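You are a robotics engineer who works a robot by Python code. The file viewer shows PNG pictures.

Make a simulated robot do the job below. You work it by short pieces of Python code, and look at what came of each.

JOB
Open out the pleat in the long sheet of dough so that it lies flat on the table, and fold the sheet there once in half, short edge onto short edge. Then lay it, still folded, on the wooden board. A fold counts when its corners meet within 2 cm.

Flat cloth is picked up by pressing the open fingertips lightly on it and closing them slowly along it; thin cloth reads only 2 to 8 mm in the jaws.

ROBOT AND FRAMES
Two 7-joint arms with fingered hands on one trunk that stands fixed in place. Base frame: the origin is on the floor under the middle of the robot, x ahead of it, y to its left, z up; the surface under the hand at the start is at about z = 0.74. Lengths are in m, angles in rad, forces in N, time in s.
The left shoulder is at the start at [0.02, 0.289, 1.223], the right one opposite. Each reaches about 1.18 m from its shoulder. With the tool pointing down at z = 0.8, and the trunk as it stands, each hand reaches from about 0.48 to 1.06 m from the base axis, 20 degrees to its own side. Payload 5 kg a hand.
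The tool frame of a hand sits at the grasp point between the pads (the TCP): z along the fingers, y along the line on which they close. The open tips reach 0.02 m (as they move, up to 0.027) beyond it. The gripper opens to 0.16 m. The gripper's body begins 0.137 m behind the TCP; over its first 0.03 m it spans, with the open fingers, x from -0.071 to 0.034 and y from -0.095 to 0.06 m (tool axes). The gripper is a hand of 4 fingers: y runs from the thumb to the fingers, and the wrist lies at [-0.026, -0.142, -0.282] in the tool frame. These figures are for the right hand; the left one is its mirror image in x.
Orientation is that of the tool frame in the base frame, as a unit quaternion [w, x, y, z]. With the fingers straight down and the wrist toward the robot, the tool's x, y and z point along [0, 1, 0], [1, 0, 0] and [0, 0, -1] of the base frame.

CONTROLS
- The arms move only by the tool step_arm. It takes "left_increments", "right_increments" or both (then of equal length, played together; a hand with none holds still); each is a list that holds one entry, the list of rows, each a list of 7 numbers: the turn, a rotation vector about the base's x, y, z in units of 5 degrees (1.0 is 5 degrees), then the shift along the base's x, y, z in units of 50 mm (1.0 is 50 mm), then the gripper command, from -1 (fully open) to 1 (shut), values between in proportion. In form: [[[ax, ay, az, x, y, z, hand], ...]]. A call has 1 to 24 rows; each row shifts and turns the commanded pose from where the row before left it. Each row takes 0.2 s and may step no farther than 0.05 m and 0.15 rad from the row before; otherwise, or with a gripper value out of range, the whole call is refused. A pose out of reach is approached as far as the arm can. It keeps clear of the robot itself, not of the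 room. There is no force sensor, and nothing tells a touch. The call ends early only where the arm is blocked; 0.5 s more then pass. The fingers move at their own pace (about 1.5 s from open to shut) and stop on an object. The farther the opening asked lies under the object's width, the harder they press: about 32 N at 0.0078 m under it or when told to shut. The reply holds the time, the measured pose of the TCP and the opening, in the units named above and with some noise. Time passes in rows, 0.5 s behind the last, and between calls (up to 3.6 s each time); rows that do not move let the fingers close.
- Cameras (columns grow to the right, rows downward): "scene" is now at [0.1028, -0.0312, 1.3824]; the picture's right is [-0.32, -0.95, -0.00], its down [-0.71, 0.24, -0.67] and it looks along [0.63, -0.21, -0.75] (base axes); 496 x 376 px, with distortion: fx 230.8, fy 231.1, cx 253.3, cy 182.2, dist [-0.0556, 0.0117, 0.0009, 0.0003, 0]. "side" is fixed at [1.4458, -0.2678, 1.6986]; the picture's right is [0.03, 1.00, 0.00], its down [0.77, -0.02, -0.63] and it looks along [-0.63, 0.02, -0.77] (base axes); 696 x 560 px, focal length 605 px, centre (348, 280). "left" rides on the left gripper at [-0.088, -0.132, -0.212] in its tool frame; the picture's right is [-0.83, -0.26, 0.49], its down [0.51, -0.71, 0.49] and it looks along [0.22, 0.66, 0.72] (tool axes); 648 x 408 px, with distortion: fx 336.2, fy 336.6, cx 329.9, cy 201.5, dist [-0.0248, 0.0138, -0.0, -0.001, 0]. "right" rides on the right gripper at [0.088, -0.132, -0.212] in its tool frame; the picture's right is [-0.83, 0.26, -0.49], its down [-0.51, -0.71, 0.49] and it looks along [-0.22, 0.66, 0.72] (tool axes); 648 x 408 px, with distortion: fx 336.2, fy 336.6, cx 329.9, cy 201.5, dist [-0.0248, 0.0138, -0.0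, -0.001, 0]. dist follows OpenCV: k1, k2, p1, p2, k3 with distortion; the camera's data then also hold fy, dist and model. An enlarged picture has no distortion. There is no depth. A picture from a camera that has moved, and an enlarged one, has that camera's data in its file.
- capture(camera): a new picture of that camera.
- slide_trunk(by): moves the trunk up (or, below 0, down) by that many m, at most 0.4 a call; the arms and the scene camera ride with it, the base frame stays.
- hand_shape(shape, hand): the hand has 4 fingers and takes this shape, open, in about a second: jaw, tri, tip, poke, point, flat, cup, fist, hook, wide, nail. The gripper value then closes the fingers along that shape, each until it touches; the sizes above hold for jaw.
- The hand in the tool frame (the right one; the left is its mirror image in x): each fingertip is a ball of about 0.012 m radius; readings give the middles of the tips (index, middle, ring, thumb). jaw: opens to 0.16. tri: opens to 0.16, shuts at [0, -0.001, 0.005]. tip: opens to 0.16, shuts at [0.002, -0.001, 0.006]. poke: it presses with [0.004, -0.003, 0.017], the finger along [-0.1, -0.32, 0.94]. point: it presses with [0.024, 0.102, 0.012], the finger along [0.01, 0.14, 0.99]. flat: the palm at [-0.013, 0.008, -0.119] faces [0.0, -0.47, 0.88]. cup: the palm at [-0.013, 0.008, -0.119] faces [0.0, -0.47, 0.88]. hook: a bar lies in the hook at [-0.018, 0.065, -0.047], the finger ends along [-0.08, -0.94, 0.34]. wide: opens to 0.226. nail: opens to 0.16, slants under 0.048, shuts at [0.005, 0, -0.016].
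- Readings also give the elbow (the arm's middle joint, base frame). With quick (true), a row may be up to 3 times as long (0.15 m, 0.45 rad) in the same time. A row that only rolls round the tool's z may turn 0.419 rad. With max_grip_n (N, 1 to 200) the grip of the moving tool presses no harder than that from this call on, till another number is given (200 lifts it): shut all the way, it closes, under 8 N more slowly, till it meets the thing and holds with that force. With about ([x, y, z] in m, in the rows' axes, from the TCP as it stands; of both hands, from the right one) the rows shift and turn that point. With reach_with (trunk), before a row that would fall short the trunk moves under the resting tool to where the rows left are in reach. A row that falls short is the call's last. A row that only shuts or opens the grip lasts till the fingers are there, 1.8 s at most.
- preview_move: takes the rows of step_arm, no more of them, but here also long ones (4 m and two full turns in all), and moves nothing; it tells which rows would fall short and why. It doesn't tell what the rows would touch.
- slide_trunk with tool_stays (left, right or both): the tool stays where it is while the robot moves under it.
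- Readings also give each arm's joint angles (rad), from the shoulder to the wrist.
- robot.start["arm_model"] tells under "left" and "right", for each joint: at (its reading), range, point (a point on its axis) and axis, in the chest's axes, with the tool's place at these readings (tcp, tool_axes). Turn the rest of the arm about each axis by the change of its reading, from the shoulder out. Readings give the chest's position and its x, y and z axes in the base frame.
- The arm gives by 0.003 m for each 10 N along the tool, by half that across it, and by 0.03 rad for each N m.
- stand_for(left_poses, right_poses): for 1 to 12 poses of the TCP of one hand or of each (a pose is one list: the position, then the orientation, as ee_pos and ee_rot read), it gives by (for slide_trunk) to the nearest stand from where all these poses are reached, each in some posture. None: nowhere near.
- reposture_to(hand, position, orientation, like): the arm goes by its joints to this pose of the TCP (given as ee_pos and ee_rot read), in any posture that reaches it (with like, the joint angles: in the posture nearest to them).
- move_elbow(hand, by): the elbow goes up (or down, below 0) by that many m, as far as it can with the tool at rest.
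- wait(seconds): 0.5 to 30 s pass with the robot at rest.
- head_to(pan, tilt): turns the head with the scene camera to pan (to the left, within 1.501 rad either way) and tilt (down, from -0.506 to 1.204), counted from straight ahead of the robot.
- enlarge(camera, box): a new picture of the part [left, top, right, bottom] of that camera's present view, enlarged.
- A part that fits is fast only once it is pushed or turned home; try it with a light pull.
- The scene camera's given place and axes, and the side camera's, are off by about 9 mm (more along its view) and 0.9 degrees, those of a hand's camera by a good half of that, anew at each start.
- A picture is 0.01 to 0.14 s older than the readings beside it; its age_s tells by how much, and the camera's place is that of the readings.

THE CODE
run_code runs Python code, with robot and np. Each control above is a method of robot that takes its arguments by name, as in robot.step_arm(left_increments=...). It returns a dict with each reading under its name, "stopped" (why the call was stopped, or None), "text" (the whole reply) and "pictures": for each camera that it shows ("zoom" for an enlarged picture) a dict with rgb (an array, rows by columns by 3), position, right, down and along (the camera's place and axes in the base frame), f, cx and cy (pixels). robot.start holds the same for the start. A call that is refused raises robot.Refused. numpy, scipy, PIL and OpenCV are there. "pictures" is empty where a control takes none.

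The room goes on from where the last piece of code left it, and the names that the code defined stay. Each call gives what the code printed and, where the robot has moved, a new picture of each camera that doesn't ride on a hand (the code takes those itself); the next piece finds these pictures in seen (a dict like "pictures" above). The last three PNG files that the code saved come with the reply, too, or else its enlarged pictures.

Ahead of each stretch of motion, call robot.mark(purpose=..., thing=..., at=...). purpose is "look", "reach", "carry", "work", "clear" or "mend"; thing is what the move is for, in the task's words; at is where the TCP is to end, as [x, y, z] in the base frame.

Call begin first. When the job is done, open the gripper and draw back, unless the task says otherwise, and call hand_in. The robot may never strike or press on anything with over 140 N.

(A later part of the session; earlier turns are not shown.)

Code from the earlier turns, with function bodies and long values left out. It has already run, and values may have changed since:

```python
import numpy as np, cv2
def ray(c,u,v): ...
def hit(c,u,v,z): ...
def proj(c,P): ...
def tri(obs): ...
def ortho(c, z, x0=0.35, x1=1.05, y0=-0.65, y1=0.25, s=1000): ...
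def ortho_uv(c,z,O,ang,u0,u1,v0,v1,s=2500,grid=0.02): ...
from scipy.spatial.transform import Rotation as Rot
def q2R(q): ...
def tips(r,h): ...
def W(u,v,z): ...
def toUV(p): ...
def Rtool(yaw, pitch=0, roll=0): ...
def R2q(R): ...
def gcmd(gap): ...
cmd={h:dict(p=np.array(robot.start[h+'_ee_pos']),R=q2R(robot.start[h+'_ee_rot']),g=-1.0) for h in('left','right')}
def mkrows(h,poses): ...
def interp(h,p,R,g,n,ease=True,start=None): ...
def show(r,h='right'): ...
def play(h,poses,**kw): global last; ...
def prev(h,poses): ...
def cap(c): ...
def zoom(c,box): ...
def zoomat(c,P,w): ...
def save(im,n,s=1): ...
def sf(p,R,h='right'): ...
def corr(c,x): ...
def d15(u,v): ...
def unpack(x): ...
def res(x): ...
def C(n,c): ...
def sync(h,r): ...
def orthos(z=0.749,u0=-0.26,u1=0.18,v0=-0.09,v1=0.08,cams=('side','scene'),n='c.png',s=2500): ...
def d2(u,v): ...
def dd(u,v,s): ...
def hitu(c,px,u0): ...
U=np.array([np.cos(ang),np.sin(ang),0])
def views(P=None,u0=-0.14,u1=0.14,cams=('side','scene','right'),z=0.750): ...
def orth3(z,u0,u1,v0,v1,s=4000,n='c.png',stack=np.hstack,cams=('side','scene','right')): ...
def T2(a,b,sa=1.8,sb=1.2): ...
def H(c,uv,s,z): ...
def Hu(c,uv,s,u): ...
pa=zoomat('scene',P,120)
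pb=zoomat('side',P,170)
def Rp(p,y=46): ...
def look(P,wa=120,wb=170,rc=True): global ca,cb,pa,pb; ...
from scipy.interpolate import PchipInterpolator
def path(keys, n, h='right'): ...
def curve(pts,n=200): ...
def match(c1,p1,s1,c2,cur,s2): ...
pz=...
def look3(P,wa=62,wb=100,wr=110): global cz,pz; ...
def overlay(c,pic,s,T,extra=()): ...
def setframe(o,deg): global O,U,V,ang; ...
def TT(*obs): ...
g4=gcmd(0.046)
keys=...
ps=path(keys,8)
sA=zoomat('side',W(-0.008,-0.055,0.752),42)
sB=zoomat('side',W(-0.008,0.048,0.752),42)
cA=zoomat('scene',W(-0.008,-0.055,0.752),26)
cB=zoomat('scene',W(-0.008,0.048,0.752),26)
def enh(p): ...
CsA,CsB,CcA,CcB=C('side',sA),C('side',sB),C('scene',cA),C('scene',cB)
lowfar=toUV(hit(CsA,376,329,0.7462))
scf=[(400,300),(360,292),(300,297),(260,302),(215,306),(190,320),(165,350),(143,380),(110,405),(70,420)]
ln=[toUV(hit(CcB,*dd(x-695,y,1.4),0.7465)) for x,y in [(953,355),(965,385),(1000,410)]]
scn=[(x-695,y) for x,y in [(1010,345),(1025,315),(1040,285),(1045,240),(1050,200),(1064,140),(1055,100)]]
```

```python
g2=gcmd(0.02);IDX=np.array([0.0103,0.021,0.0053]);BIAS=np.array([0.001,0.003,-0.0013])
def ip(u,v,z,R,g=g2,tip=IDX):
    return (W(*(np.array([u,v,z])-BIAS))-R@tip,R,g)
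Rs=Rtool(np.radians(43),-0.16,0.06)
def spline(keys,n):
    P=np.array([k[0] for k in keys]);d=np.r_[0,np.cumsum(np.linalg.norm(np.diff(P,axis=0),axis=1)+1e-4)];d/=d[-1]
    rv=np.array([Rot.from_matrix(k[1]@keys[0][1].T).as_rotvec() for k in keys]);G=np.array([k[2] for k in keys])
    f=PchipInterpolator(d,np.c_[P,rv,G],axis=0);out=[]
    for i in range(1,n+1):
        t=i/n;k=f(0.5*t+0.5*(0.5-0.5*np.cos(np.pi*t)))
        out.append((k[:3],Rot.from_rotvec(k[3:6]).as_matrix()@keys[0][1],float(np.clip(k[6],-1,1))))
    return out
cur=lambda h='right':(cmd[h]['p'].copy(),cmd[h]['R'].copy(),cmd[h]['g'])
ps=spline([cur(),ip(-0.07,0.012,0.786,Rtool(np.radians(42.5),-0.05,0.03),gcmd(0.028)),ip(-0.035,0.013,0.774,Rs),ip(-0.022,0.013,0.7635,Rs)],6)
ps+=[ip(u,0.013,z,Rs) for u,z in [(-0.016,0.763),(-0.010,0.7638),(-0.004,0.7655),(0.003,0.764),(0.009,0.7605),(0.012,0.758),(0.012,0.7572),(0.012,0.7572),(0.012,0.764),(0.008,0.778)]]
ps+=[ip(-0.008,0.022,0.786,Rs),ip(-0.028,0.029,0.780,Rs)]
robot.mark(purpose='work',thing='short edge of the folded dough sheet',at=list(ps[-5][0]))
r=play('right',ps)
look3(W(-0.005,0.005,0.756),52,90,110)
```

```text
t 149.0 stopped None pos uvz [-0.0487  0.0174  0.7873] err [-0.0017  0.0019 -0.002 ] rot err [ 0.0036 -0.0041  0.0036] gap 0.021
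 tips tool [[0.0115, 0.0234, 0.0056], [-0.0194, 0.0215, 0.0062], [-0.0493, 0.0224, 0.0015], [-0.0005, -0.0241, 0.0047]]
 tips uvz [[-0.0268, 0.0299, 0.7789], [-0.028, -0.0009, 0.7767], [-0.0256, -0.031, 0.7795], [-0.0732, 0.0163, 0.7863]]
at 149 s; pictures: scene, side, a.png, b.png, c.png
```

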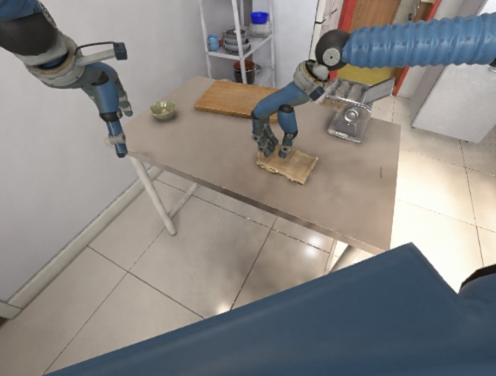

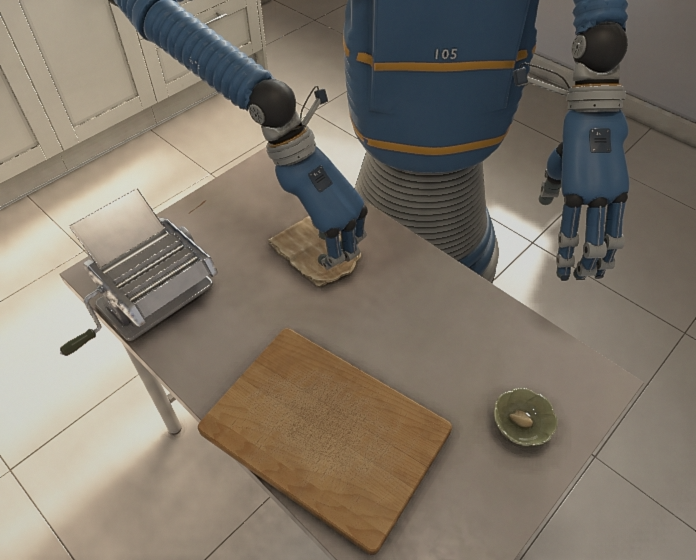

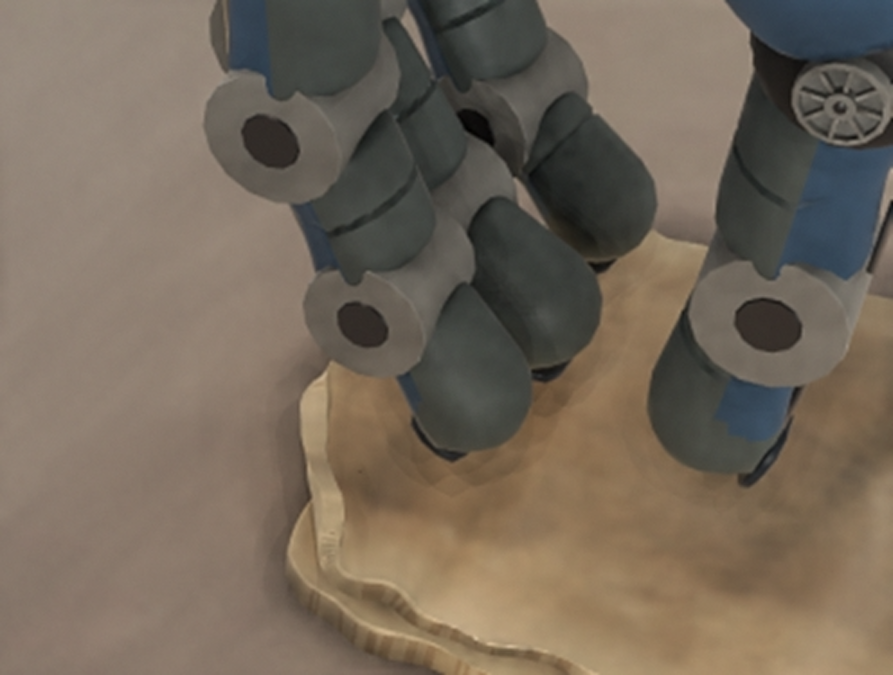

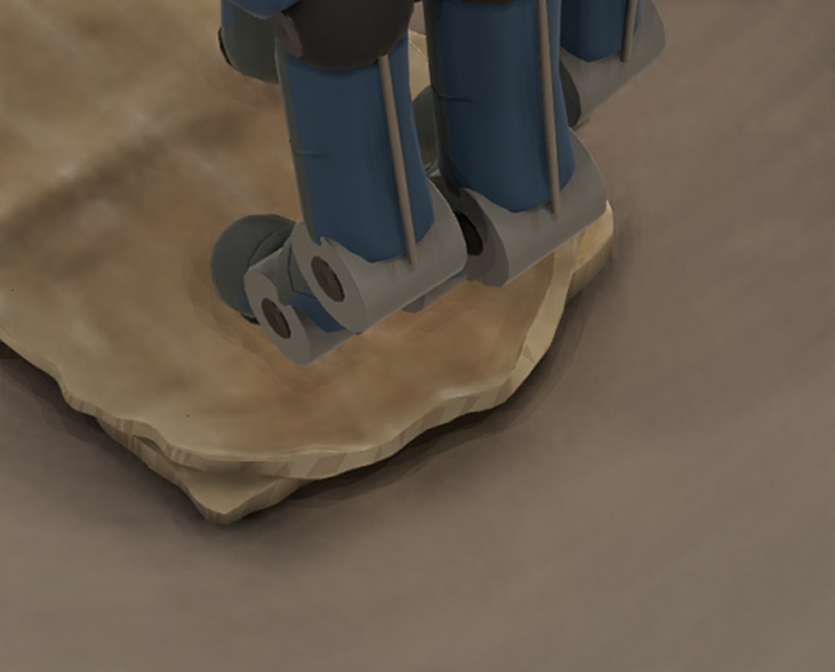

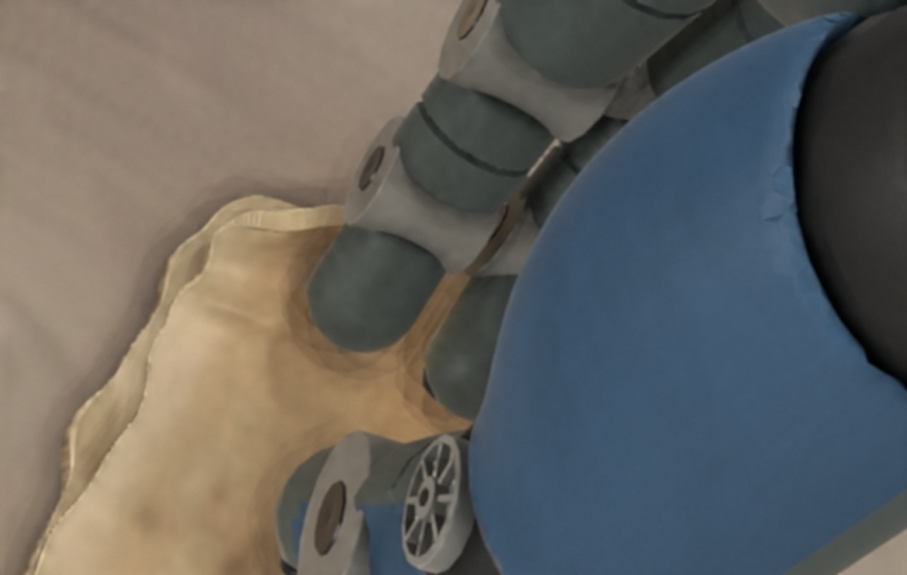

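```python
IDX=np.array([0.0112,0.023,0.0056])
def ip(u,v,z,R,g=g2,tip=None):
    return (W(*(np.array([u,v,z])-BIAS))-R@(IDX if tip is None else tip),R,g)
Rs2=Rtool(np.radians(45),-0.16,-0.03)
ps=[ip(-0.027,0.033,0.772,Rtool(np.radians(44),-0.16,0.01))]+[ip(u,v,z,Rs2) for u,v,z in [(-0.023,0.036,0.7645),(-0.017,0.038,0.7632),(-0.010,0.040,0.7635),(-0.004,0.042,0.763),(0.000,0.0435,0.7612),(0.001,0.044,0.7596),(0.001,0.044,0.7596),(0.001,0.044,0.766),(-0.002,0.043,0.779)]]
robot.mark(purpose='work',thing='short edge of the folded dough sheet',at=list(ps[-3][0]))
r=play('right',ps)
hov=(W(-0.148,-0.002,0.786),Rp(0.09,42),g4)
ps=spline([cur(),(W(-0.06,0.022,0.803),Rp(-0.08,44),gcmd(0.032)),(W(-0.12,0.003,0.801),Rp(0.05,42.5),g4),hov],7)
robot.mark(purpose='reach',thing='folded dough sheet',at=list(hov[0]))
r=play('right',ps)
look(W(-0.02,0,0.755),62,100,rc=False)
orthos(z=0.751,u0=-0.20,u1=0.04,v0=-0.085,v1=0.085,s=3500,cams=('side','scene','right'))
```

```text
t 151.6 stopped None pos uvz [-0.0239  0.0324  0.7893] err [-0.0031  0.0037 -0.0005] rot err [ 0.0024 -0.0024  0.003 ] gap 0.0208
 tips tool [[0.0108, 0.0222, 0.0057], [-0.0194, 0.0215, 0.0062], [-0.0493, 0.0224, 0.0015], [-0.0005, -0.0241, 0.0047]]
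 tips uvz [[-0.0037, 0.0445, 0.7799], [-0.0023, 0.0143, 0.7804], [0.0015, -0.0153, 0.7858], [-0.0483, 0.0301, 0.7884]]
t 153.6 stopped None pos uvz [-0.1476  0.0022  0.7847] err [-0.0025  0.0034 -0.0013] rot err [ 0.0012 -0.0066  0.0026] gap 0.0462
 tips tool [[0.0114, 0.0345, 0.0062], [-0.0188, 0.0361, 0.0065], [-0.049, 0.036, 0.0016], [0.0005, -0.0364, 0.0045]]
 tips uvz [[-0.1129, 0.0141, 0.7818], [-0.1108, -0.0161, 0.7817], [-0.1109, -0.0463, 0.7867], [-0.1835, 0.0021, 0.7767]]
at 154 s; pictures: scene, side, a.png, b.png, c.png
```

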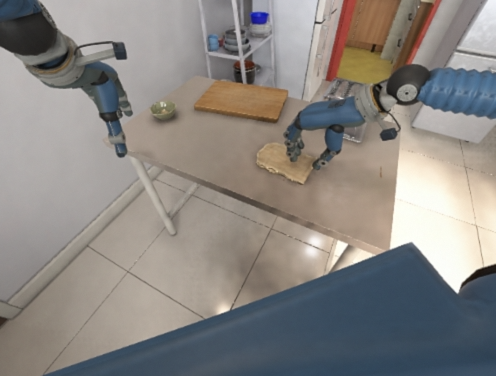

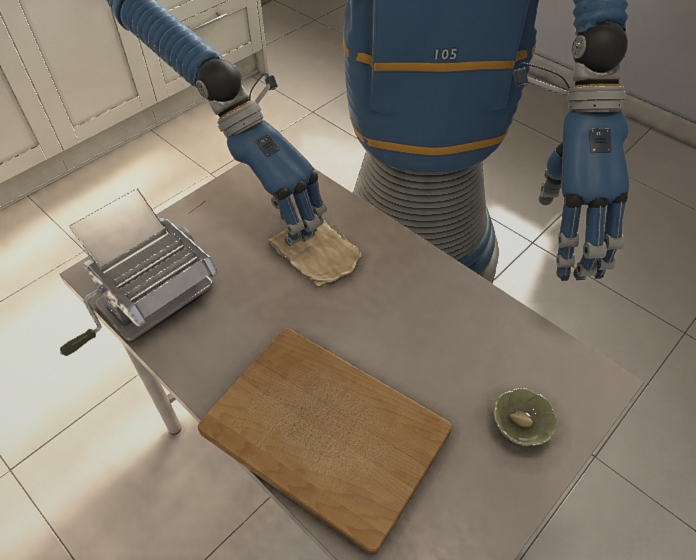

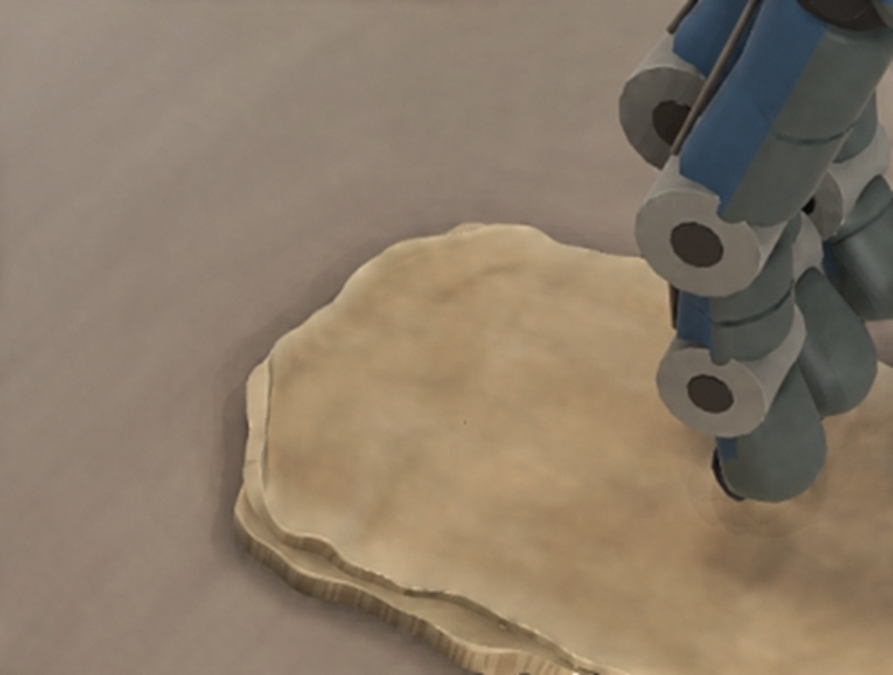

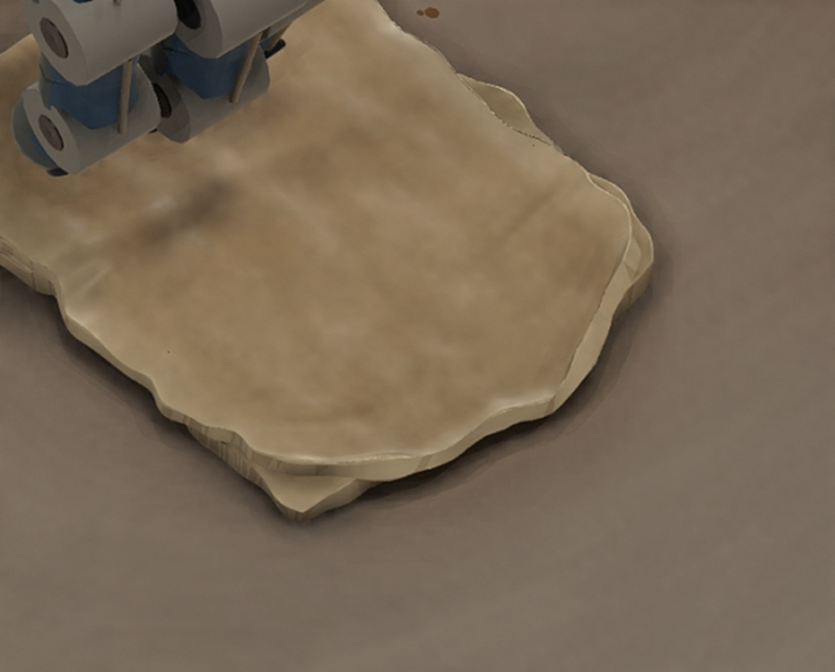

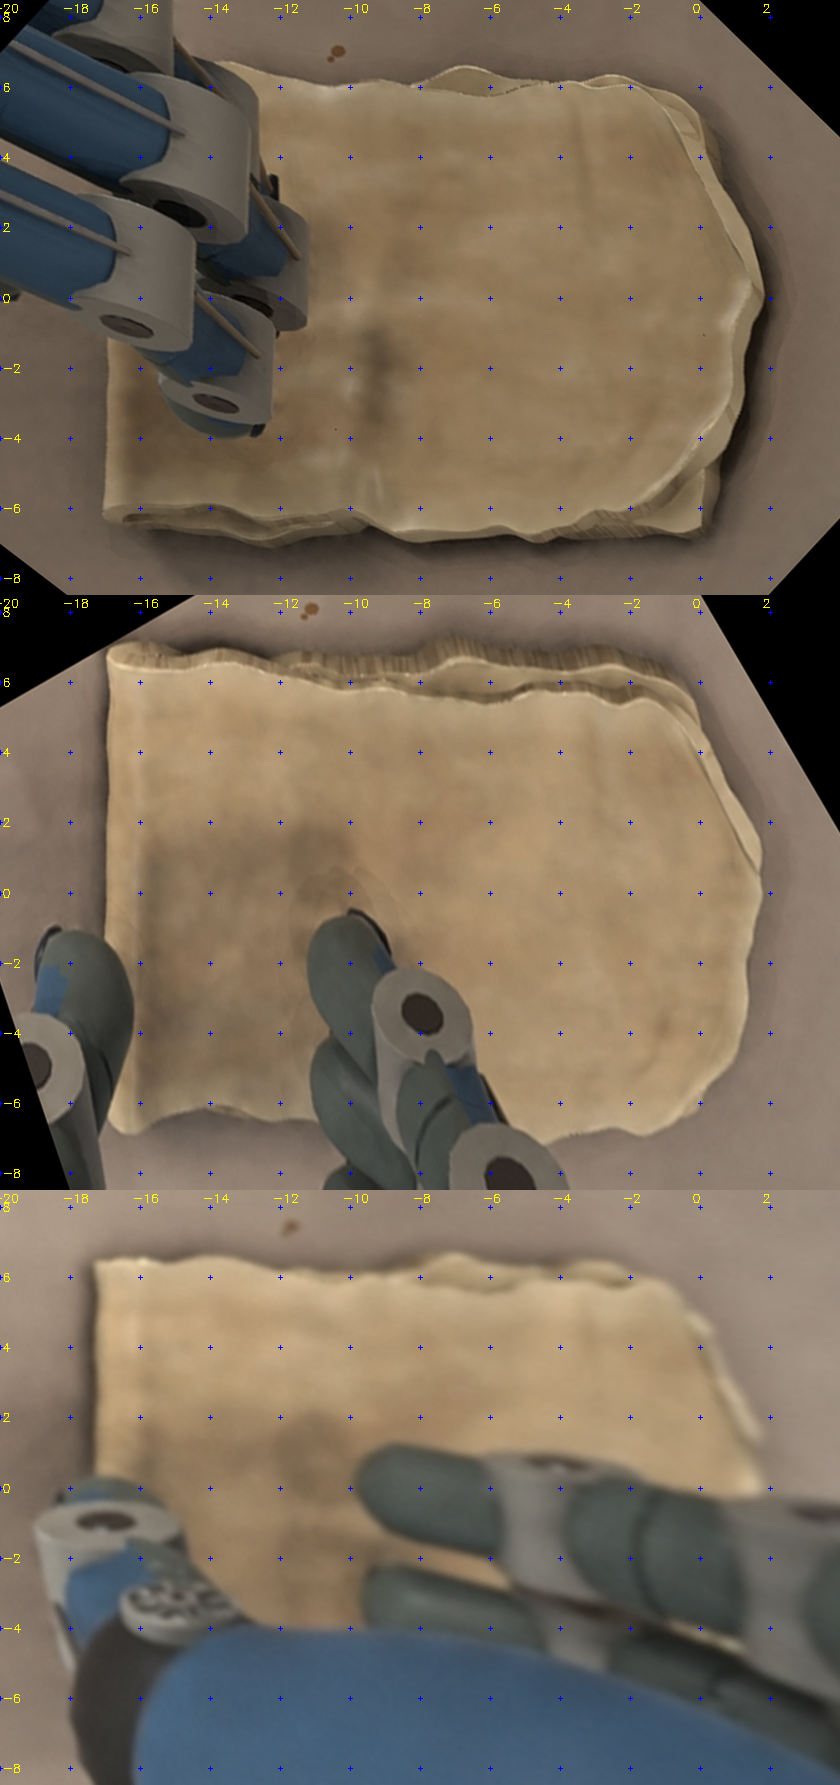

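```python
ps_=zoomat('side',np.array([0.995,-0.295,0.762]),330);cs_=C('side',ps_);save(ps_,'a.png',1.4)
pc2=zoomat('scene',np.array([0.995,-0.295,0.762]),130);cc2=C('scene',pc2);save(pc2,'b.png',1.8)
for psi in (25,35,42,50):
  d=np.array([np.cos(np.radians(psi)),np.sin(np.radians(psi)),0]);c0=np.array([0.98,-0.322,0])
  E=c0+0.09*d;F=c0-0.075*d
  for pit in (0.4,0.6,0.8):
    print(psi,pit,sf(E+[0,0,0.925],Rtool(np.radians(psi),pit))[:110])
  print(psi,'end',sf(F+[0,0,0.782],Rtool(np.radians(psi),0.0))[:110])
```

```text
25 0.4 by: None
25 0.6 by: 0.0
25 0.8 by: 0.0
25 end by: 0.0
35 0.4 by: None
35 0.6 by: None
35 0.8 by: None
35 end by: 0.0
42 0.4 by: None
42 0.6 by: None
42 0.8 by: None
42 end by: None
50 0.4 by: None
50 0.6 by: None
50 0.8 by: None
50 end by: None
at 154 s; pictures: scene, side, a.png, b.png
```

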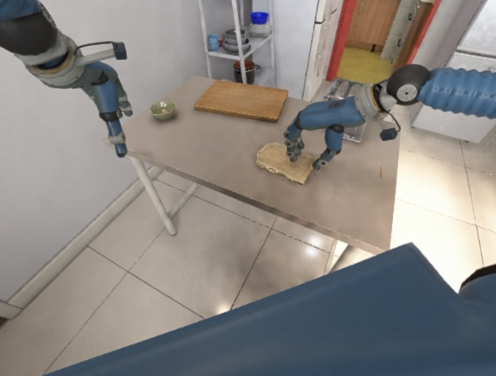

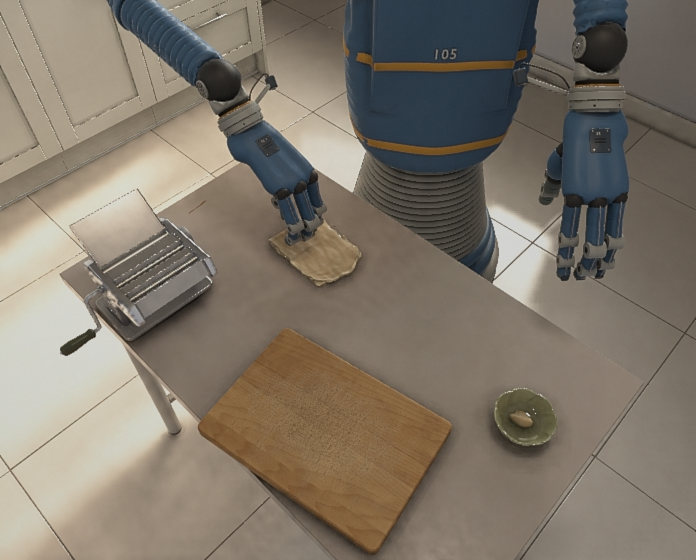

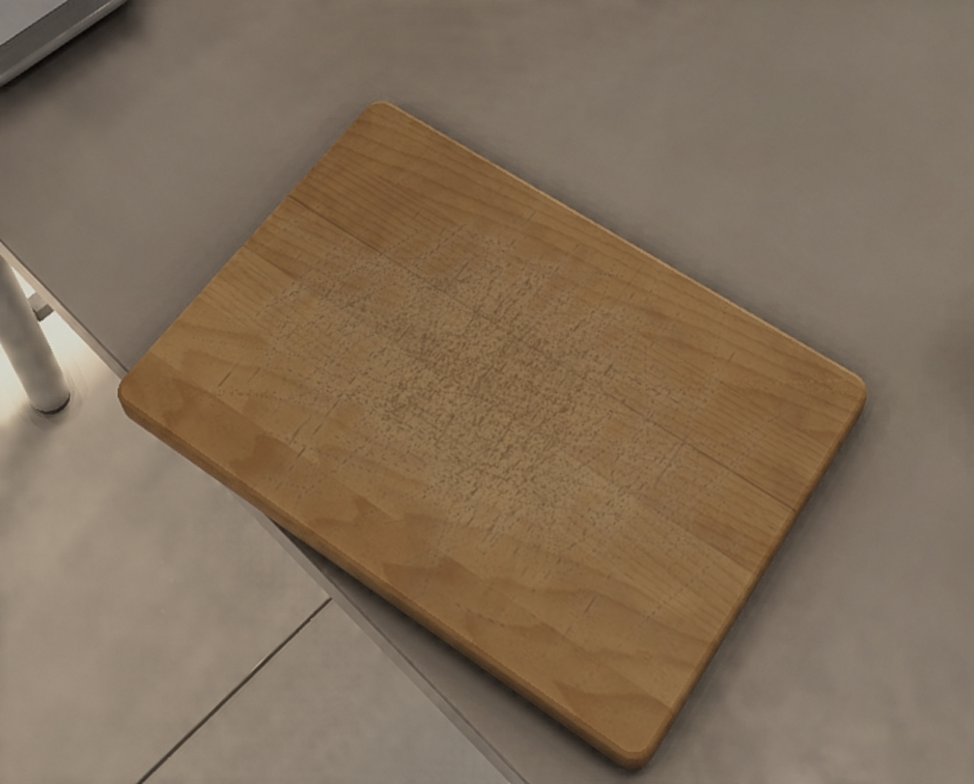

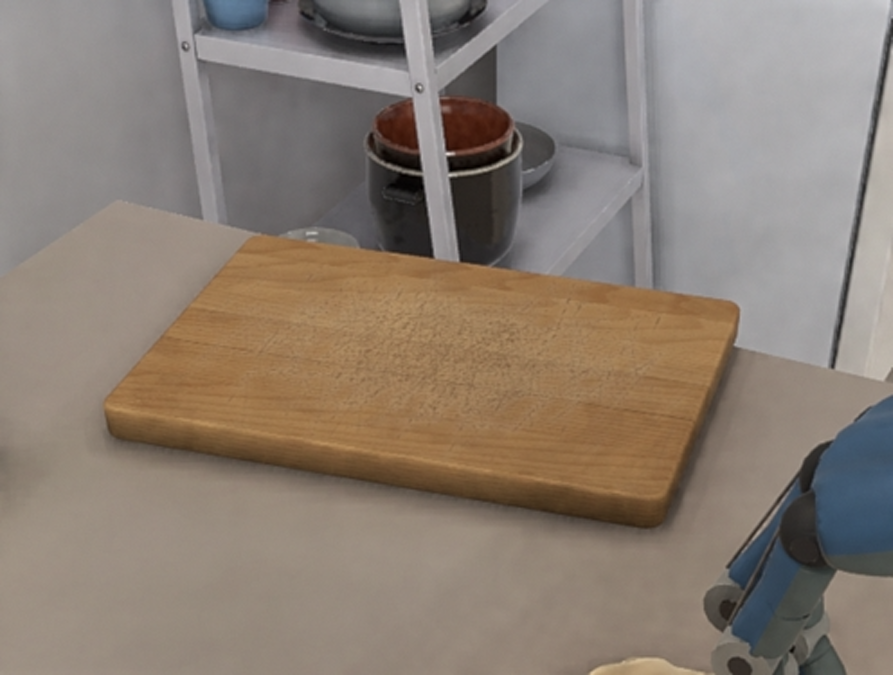

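```python
BC=[]
for qs,qc in [((378,96),(668,503)),((872,384),(100,407)),((642,762),(252,233)),((114,388),(743,301))]:
    p,e=tri([(cs_,*dd(*qs,1.4)),(cc2,*dd(*qc,1.8))]);BC.append(p);print(np.round(p,4),e)
BC=np.array(BC);Bc=BC.mean(0);Ba=(BC[1]-BC[0]+BC[2]-BC[3]);Ba[2]=0;La=np.linalg.norm(Ba)/2;Ba/=2*La;Bb=np.array([Ba[1],-Ba[0],0]);Lb=((BC[3]-BC[0]+BC[2]-BC[1])@Bb)/2
print(Bc,np.degrees(np.arctan2(Ba[1],Ba[0])),La,Lb)
for psi in (-36,-20,-5,10,25,30):
  d=np.array([np.cos(np.radians(psi)),np.sin(np.radians(psi)),0]);n=np.array([-d[1],d[0],0])
  for a in (0.0,-0.03,-0.05):
    c0=Bc+a*Ba;c0[2]=0
    cor=np.array([c0+i*0.088*d+j*0.065*n for i in(-1,1) for j in (-1,1)])-[Bc[0],Bc[1],0]
    mb=Lb/2-abs(cor@Bb).max();ma=La/2-abs(cor@Ba).max()
    E=c0+0.085*d;F=c0-0.075*d
    print(psi,a,'margins %.3f %.3f'%(ma,mb),[sf(E+[0,0,0.93],Rtool(np.radians(psi),pit)) for pit in (0.3,0.45,0.6)],sf(F+[0,0,0.782],Rtool(np.radians(psi),-0.1)))
```

```text
[ 0.795  -0.3699  0.7636] [0.0011, 0.0011]
[ 1.0036 -0.0785  0.7644] [0.001, 0.001]
[ 1.2038 -0.2202  0.7656] [0.0019, 0.0019]
[ 0.9956 -0.5104  0.7669] [0.0005, 0.0005]
[ 0.9995 -0.2948  0.7651] 54.36496847896376 0.35774783432330604 0.24503601562286745
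-36 0.0 margins 0.113 0.034 ['by: None', 'by: None', 'by: 0.0'] by: 0.0
-36 -0.03 margins 0.083 0.034 ['by: None', 'by: 0.0', 'by: 0.0'] by: 0.0
-36 -0.05 margins 0.063 0.034 ['by: None', 'by: 0.0', 'by: 0.0'] by: 0.0
-20 0.0 margins 0.093 0.020 ['by: None', 'by: 0.0', 'by: 0.0'] by: 0.0
-20 -0.03 margins 0.063 0.020 ['by: None', 'by: 0.0', 'by: 0.0'] by: 0.0
-20 -0.05 margins 0.043 0.020 ['by: 0.0', 'by: 0.0', 'by: 0.0'] by: 0.0
-5 0.0 margins 0.078 0.014 ['by: None', 'by: 0.0', 'by: 0.0'] by: 0.0
-5 -0.03 margins 0.048 0.014 ['by: None', 'by: 0.0', 'by: 0.0'] by: 0.0
-5 -0.05 margins 0.028 0.014 ['by: 0.0', 'by: 0.0', 'by: 0.0'] by: 0.0
10 0.0 margins 0.071 0.015 ['by: None', 'by: None', 'by: 0.0'] by: 0.0
10 -0.03 margins 0.041 0.015 ['by: None', 'by: 0.0', 'by: 0.0'] by: 0.0
10 -0.05 margins 0.021 0.015 ['by: None', 'by: 0.0', 'by: 0.0'] by: 0.0
25 0.0 margins 0.070 0.023 ['by: None', 'by: None', 'by: None'] by: None
25 -0.03 margins 0.040 0.023 ['by: None', 'by: None', 'by: 0.0'] by: 0.0
25 -0.05 margins 0.020 0.023 ['by: None', 'by: None', 'by: 0.0'] by: 0.0
30 0.0 margins 0.072 0.027 ['by: None', 'by: None', 'by: None'] by: None
30 -0.03 margins 0.042 0.027 ['by: None', 'by: None', 'by: None'] by: None
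30 -0.05 margins 0.022 0.027 ['by: None', 'by: None', 'by: 0.0'] by: 0.0
at 154 s; pictures: scene, side
```

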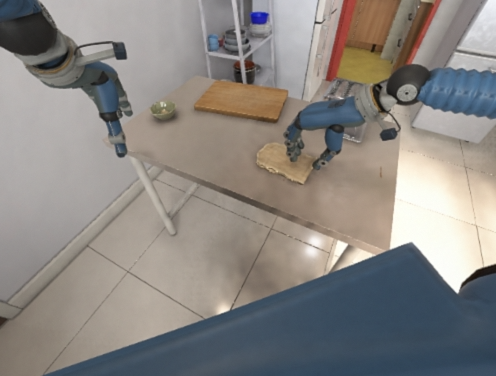

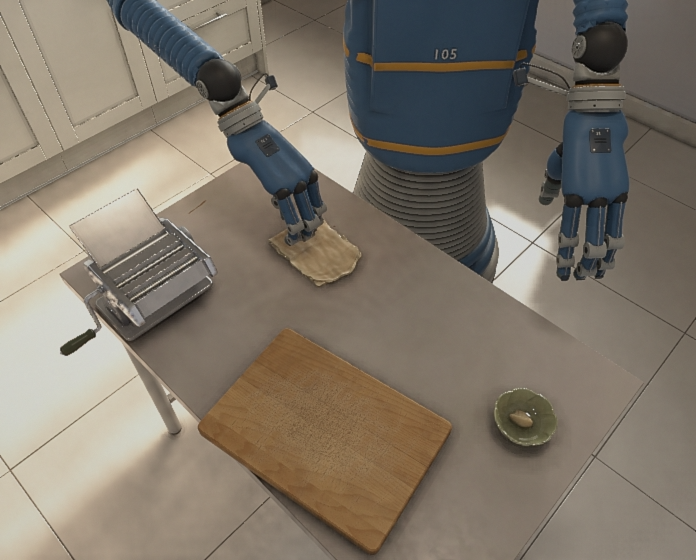

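```python
vv=-0.003
ps=[(W(-0.148,vv,z),Rp(0.09,42),g4) for z in (0.778,0.770,0.765,0.7632)]
gaps=[0.040,0.034,0.028,0.022,0.016,0.010,0.0]
for i,g in enumerate(gaps):
    t=min(1,(0.046-max(g,0.013))/0.033)
    ps.append((W(-0.148+0.0165*t,vv,0.7632-0.0017*t),Rp(0.09+0.13*t,42),gcmd(g)))
pe,Re,_=ps[-1]
ps+=[(pe,Re,1.0)]*2+[(pe+[0,0,dz]+du*U,Re,1.0) for dz,du in [(0.0015,0),(0.004,0),(0.009,0),(0.018,0.001),(0.030,0.005),(0.042,0.011)]]
robot.mark(purpose='reach',thing='folded dough sheet',at=list(pe))
r=play('right',ps[:13],max_grip_n=28)
robot.mark(purpose='carry',thing='folded dough sheet',at=list(Bc-0.03*Ba-0.05*Bb+[0,0,0.018]))
r=play('right',ps[13:])
look3(W(-0.09,0,0.77),85,130,150)
```

```text
t 156.8 stopped None pos uvz [-0.1307 -0.0007  0.7618] err [-0.0009  0.0022  0.0003] rot err [-0.0011 -0.0006  0.003 ] gap 0.011
 tips tool [[0.0107, 0.0148, 0.0053], [-0.0196, 0.0133, 0.0041], [-0.0498, 0.0138, 0.0008], [0.0022, -0.0052, 0.0003]]
 tips uvz [[-0.1152, 0.0102, 0.7598], [-0.1165, -0.0201, 0.7607], [-0.1163, -0.0503, 0.7641], [-0.1357, 0.0014, 0.7604]]
t 158.6 stopped None pos uvz [-0.1186  0.0004  0.8041] err [-0.0008  0.0038  0.0006] rot err [-0.0029  0.0002  0.0029] gap 0.0063
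 tips tool [[0.0107, 0.0121, 0.0048], [-0.0199, 0.0127, 0.0058], [-0.0486, 0.0119, 0.0007], [0.0025, -0.0023, -0.0001]]
 tips uvz [[-0.1059, 0.0113, 0.802], [-0.1047, -0.0193, 0.8012], [-0.1061, -0.048, 0.8061], [-0.1209, 0.0029, 0.8037]]
at 159 s; pictures: scene, side, a.png, b.png, c.png
```

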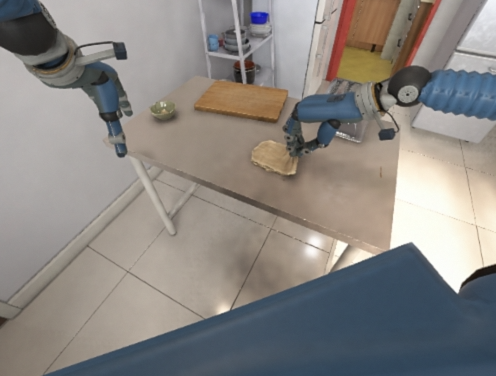

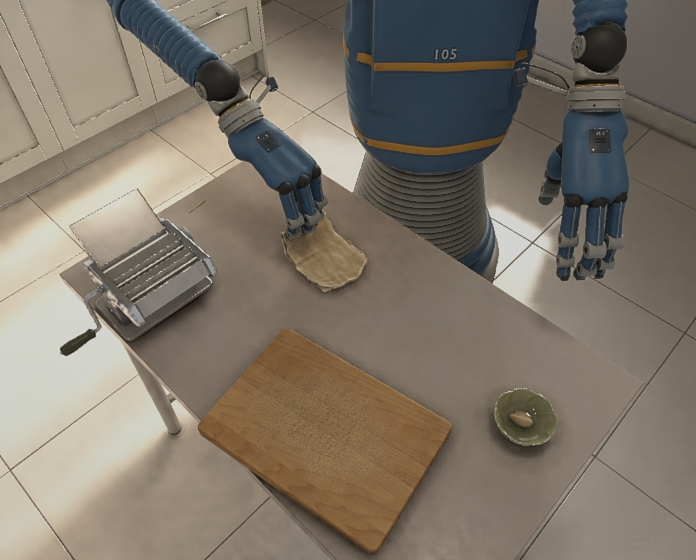

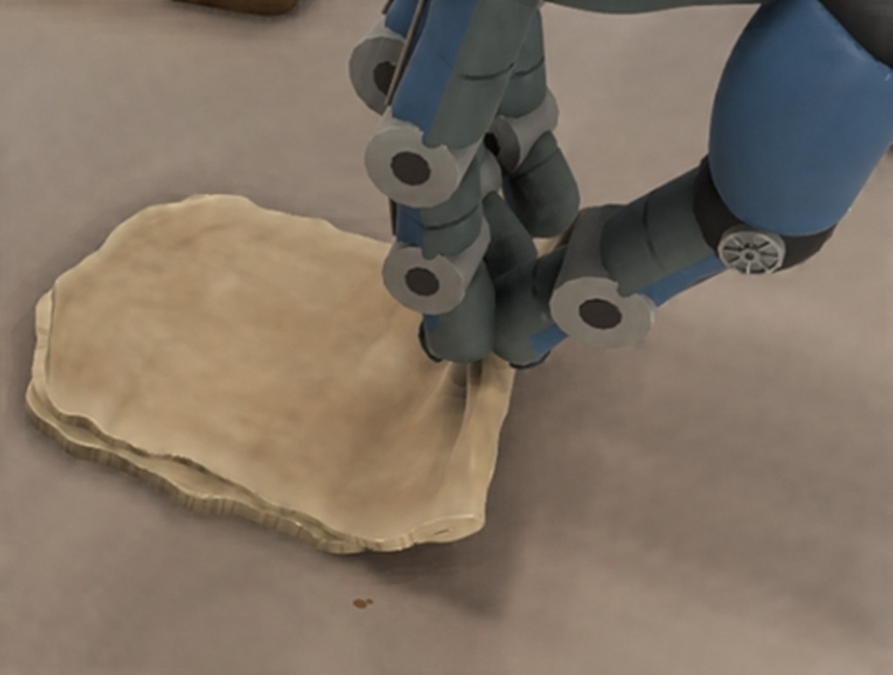

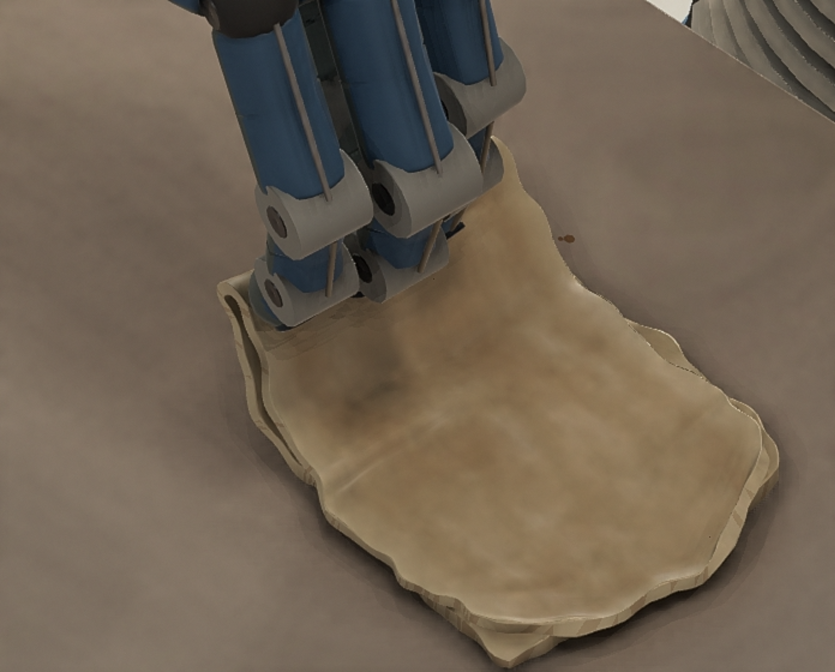

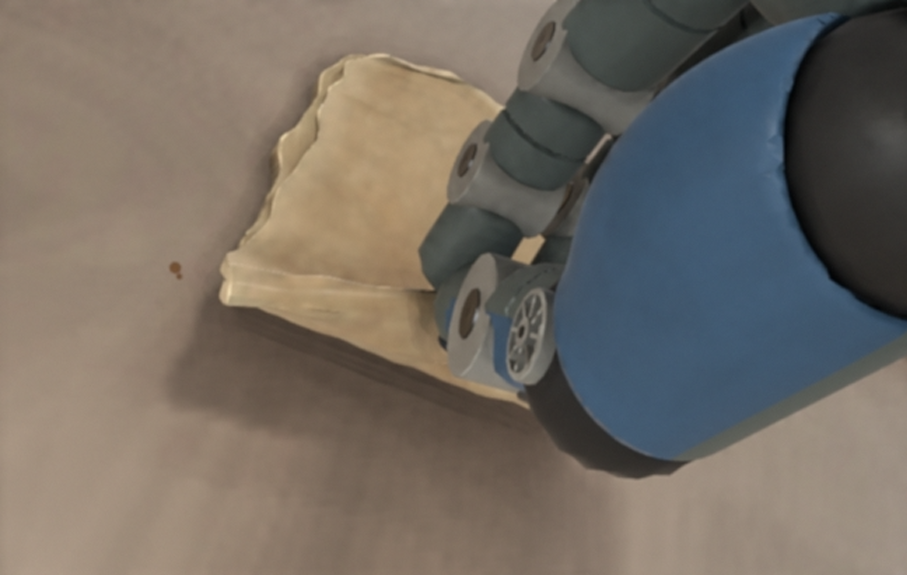

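```python
look3(W(-0.118,0.0,0.785),48,75,130)
def enh2(p,s):
    im=cv2.resize(p['rgb'],None,fx=s,fy=s,interpolation=cv2.INTER_CUBIC).astype(np.float32);m=im.mean();return np.clip((im-m)*1.5+125,0,255).astype(np.uint8)
save(enh2(pa,1.8),'a.png');save(enh2(pb,1.2),'b.png');save(enh2(pz,1.4),'c.png')
```

```text
at 159 s; pictures: a.png, b.png, c.png
```

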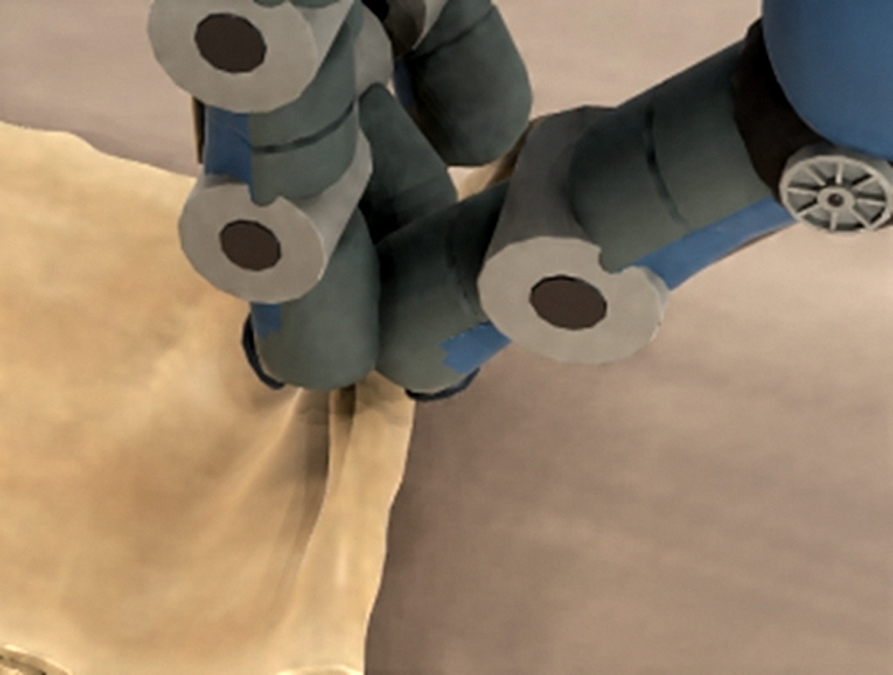

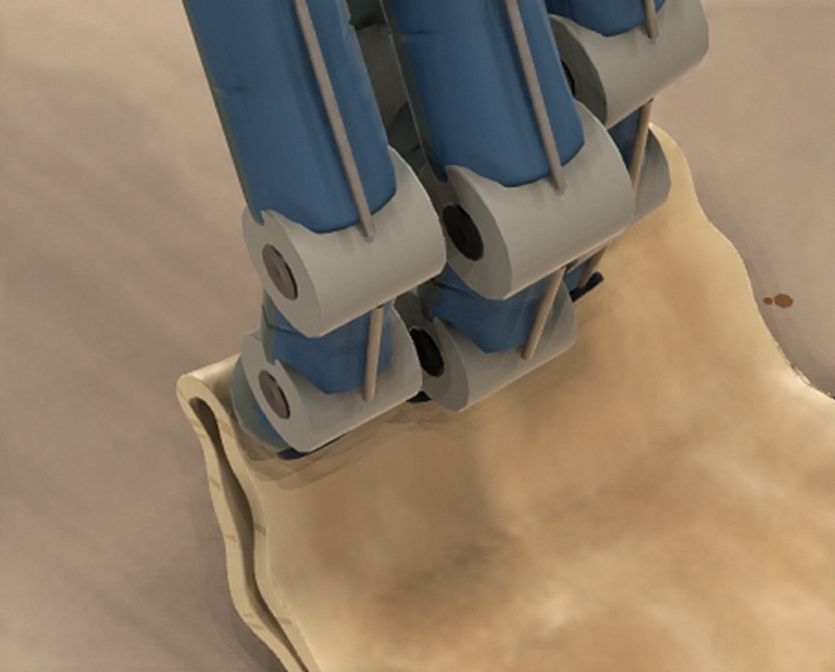

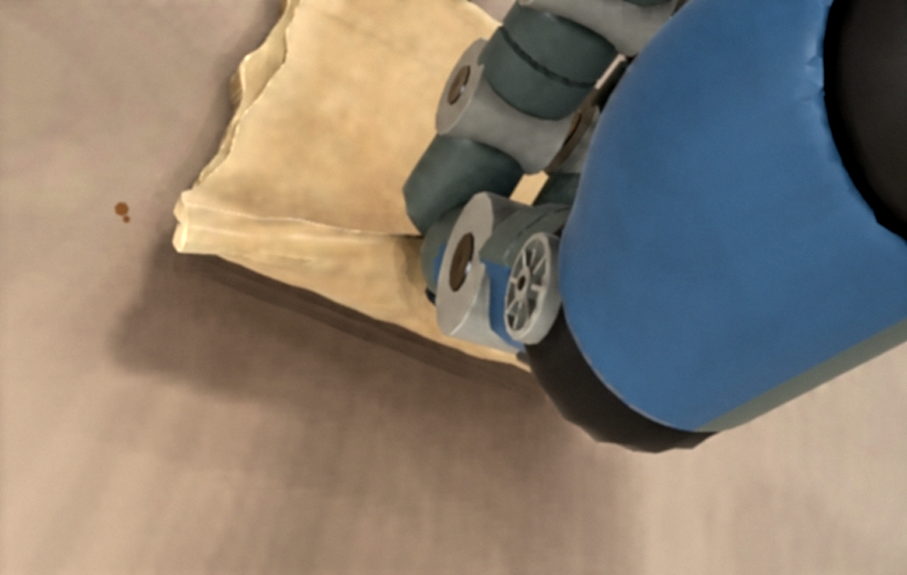

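```python
box=[250,170,430,283]
z0=zoom('right',box)
p0=cmd['right']['p'].copy();Re=cmd['right']['R']
ps=[(p0+[0,0,dz]+du*U,Re,1.0) for dz,du in [(0.008,0.004),(0.019,0.010),(0.031,0.017),(0.040,0.023)]]
r=play('right',ps)
z1=zoom('right',box)
save(np.vstack([enh2(z0,1.2),enh2(z1,1.2)]),'c.png')
look(W(-0.08,0.0,0.80),90,140,rc=False)
```

```text
t 160.1 stopped None pos uvz [-0.097   0.0014  0.8421] err [-0.0025  0.0036 -0.0014] rot err [-0.0035  0.0044  0.0077] gap 0.004
 tips tool [[0.0107, 0.0121, 0.0048], [-0.0189, 0.0122, 0.0054], [-0.0487, 0.0096, 0.0008], [0.002, -0.0024, 0.0009]]
 tips uvz [[-0.0844, 0.0123, 0.84], [-0.0836, -0.0173, 0.8394], [-0.0865, -0.0471, 0.8433], [-0.0992, 0.0033, 0.8407]]
at 161 s; pictures: scene, side, c.png, a.png, b.png
```

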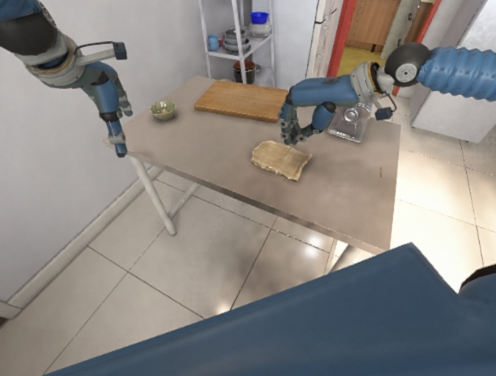

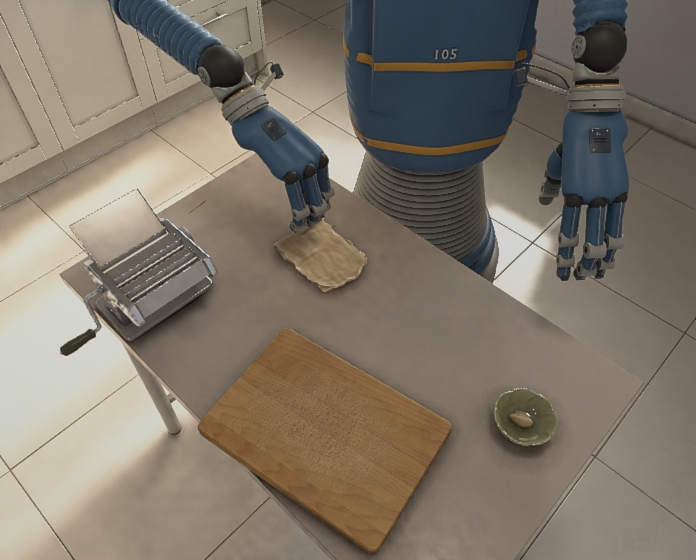

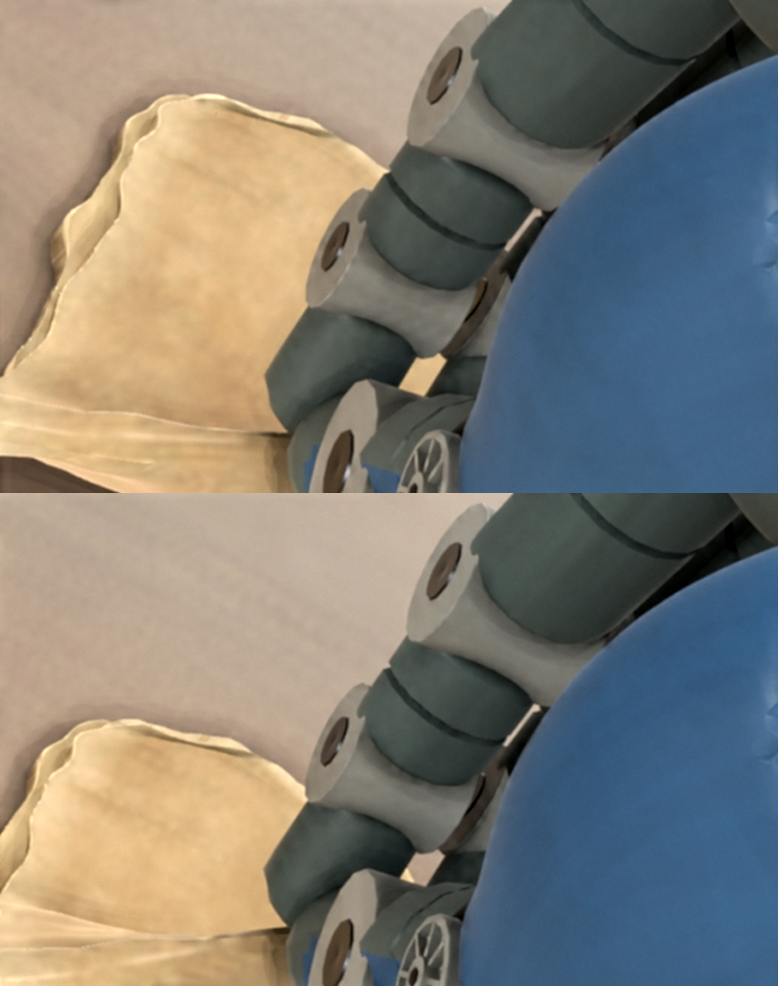

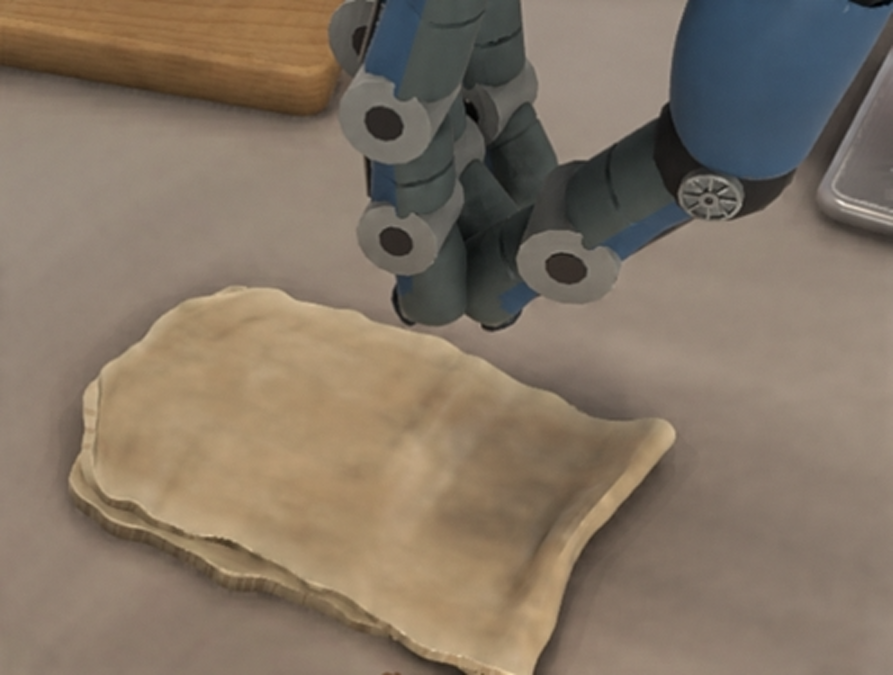

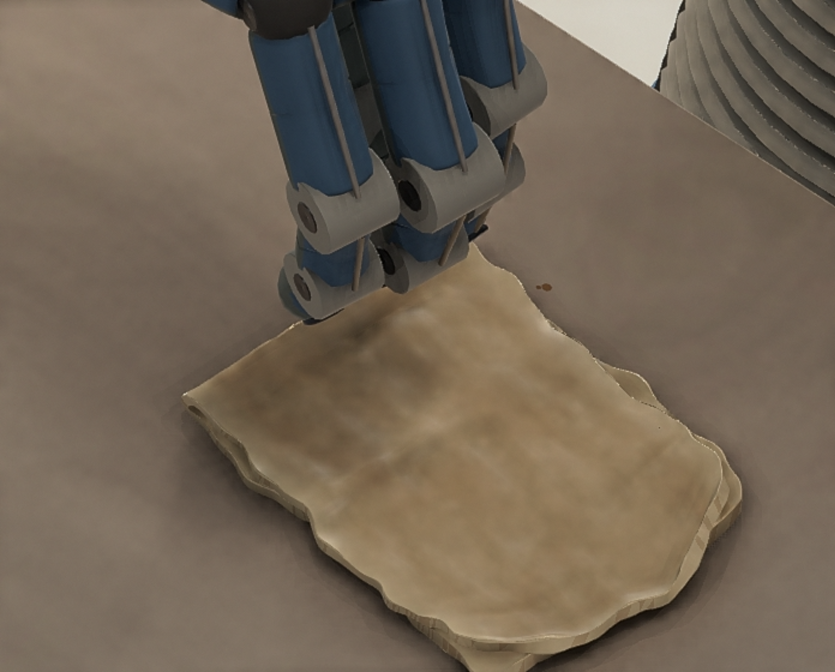

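```python
look3(W(-0.13,0.0,0.76),75,110,150)
save(enh2(pa,1.8),'a.png');save(enh2(pb,1.2),'b.png')
orthos(z=0.751,u0=-0.19,u1=0.05,v0=-0.085,v1=0.085,s=3500,cams=('side','scene','right'))
```

```text
at 161 s; pictures: a.png, b.png, c.png
```

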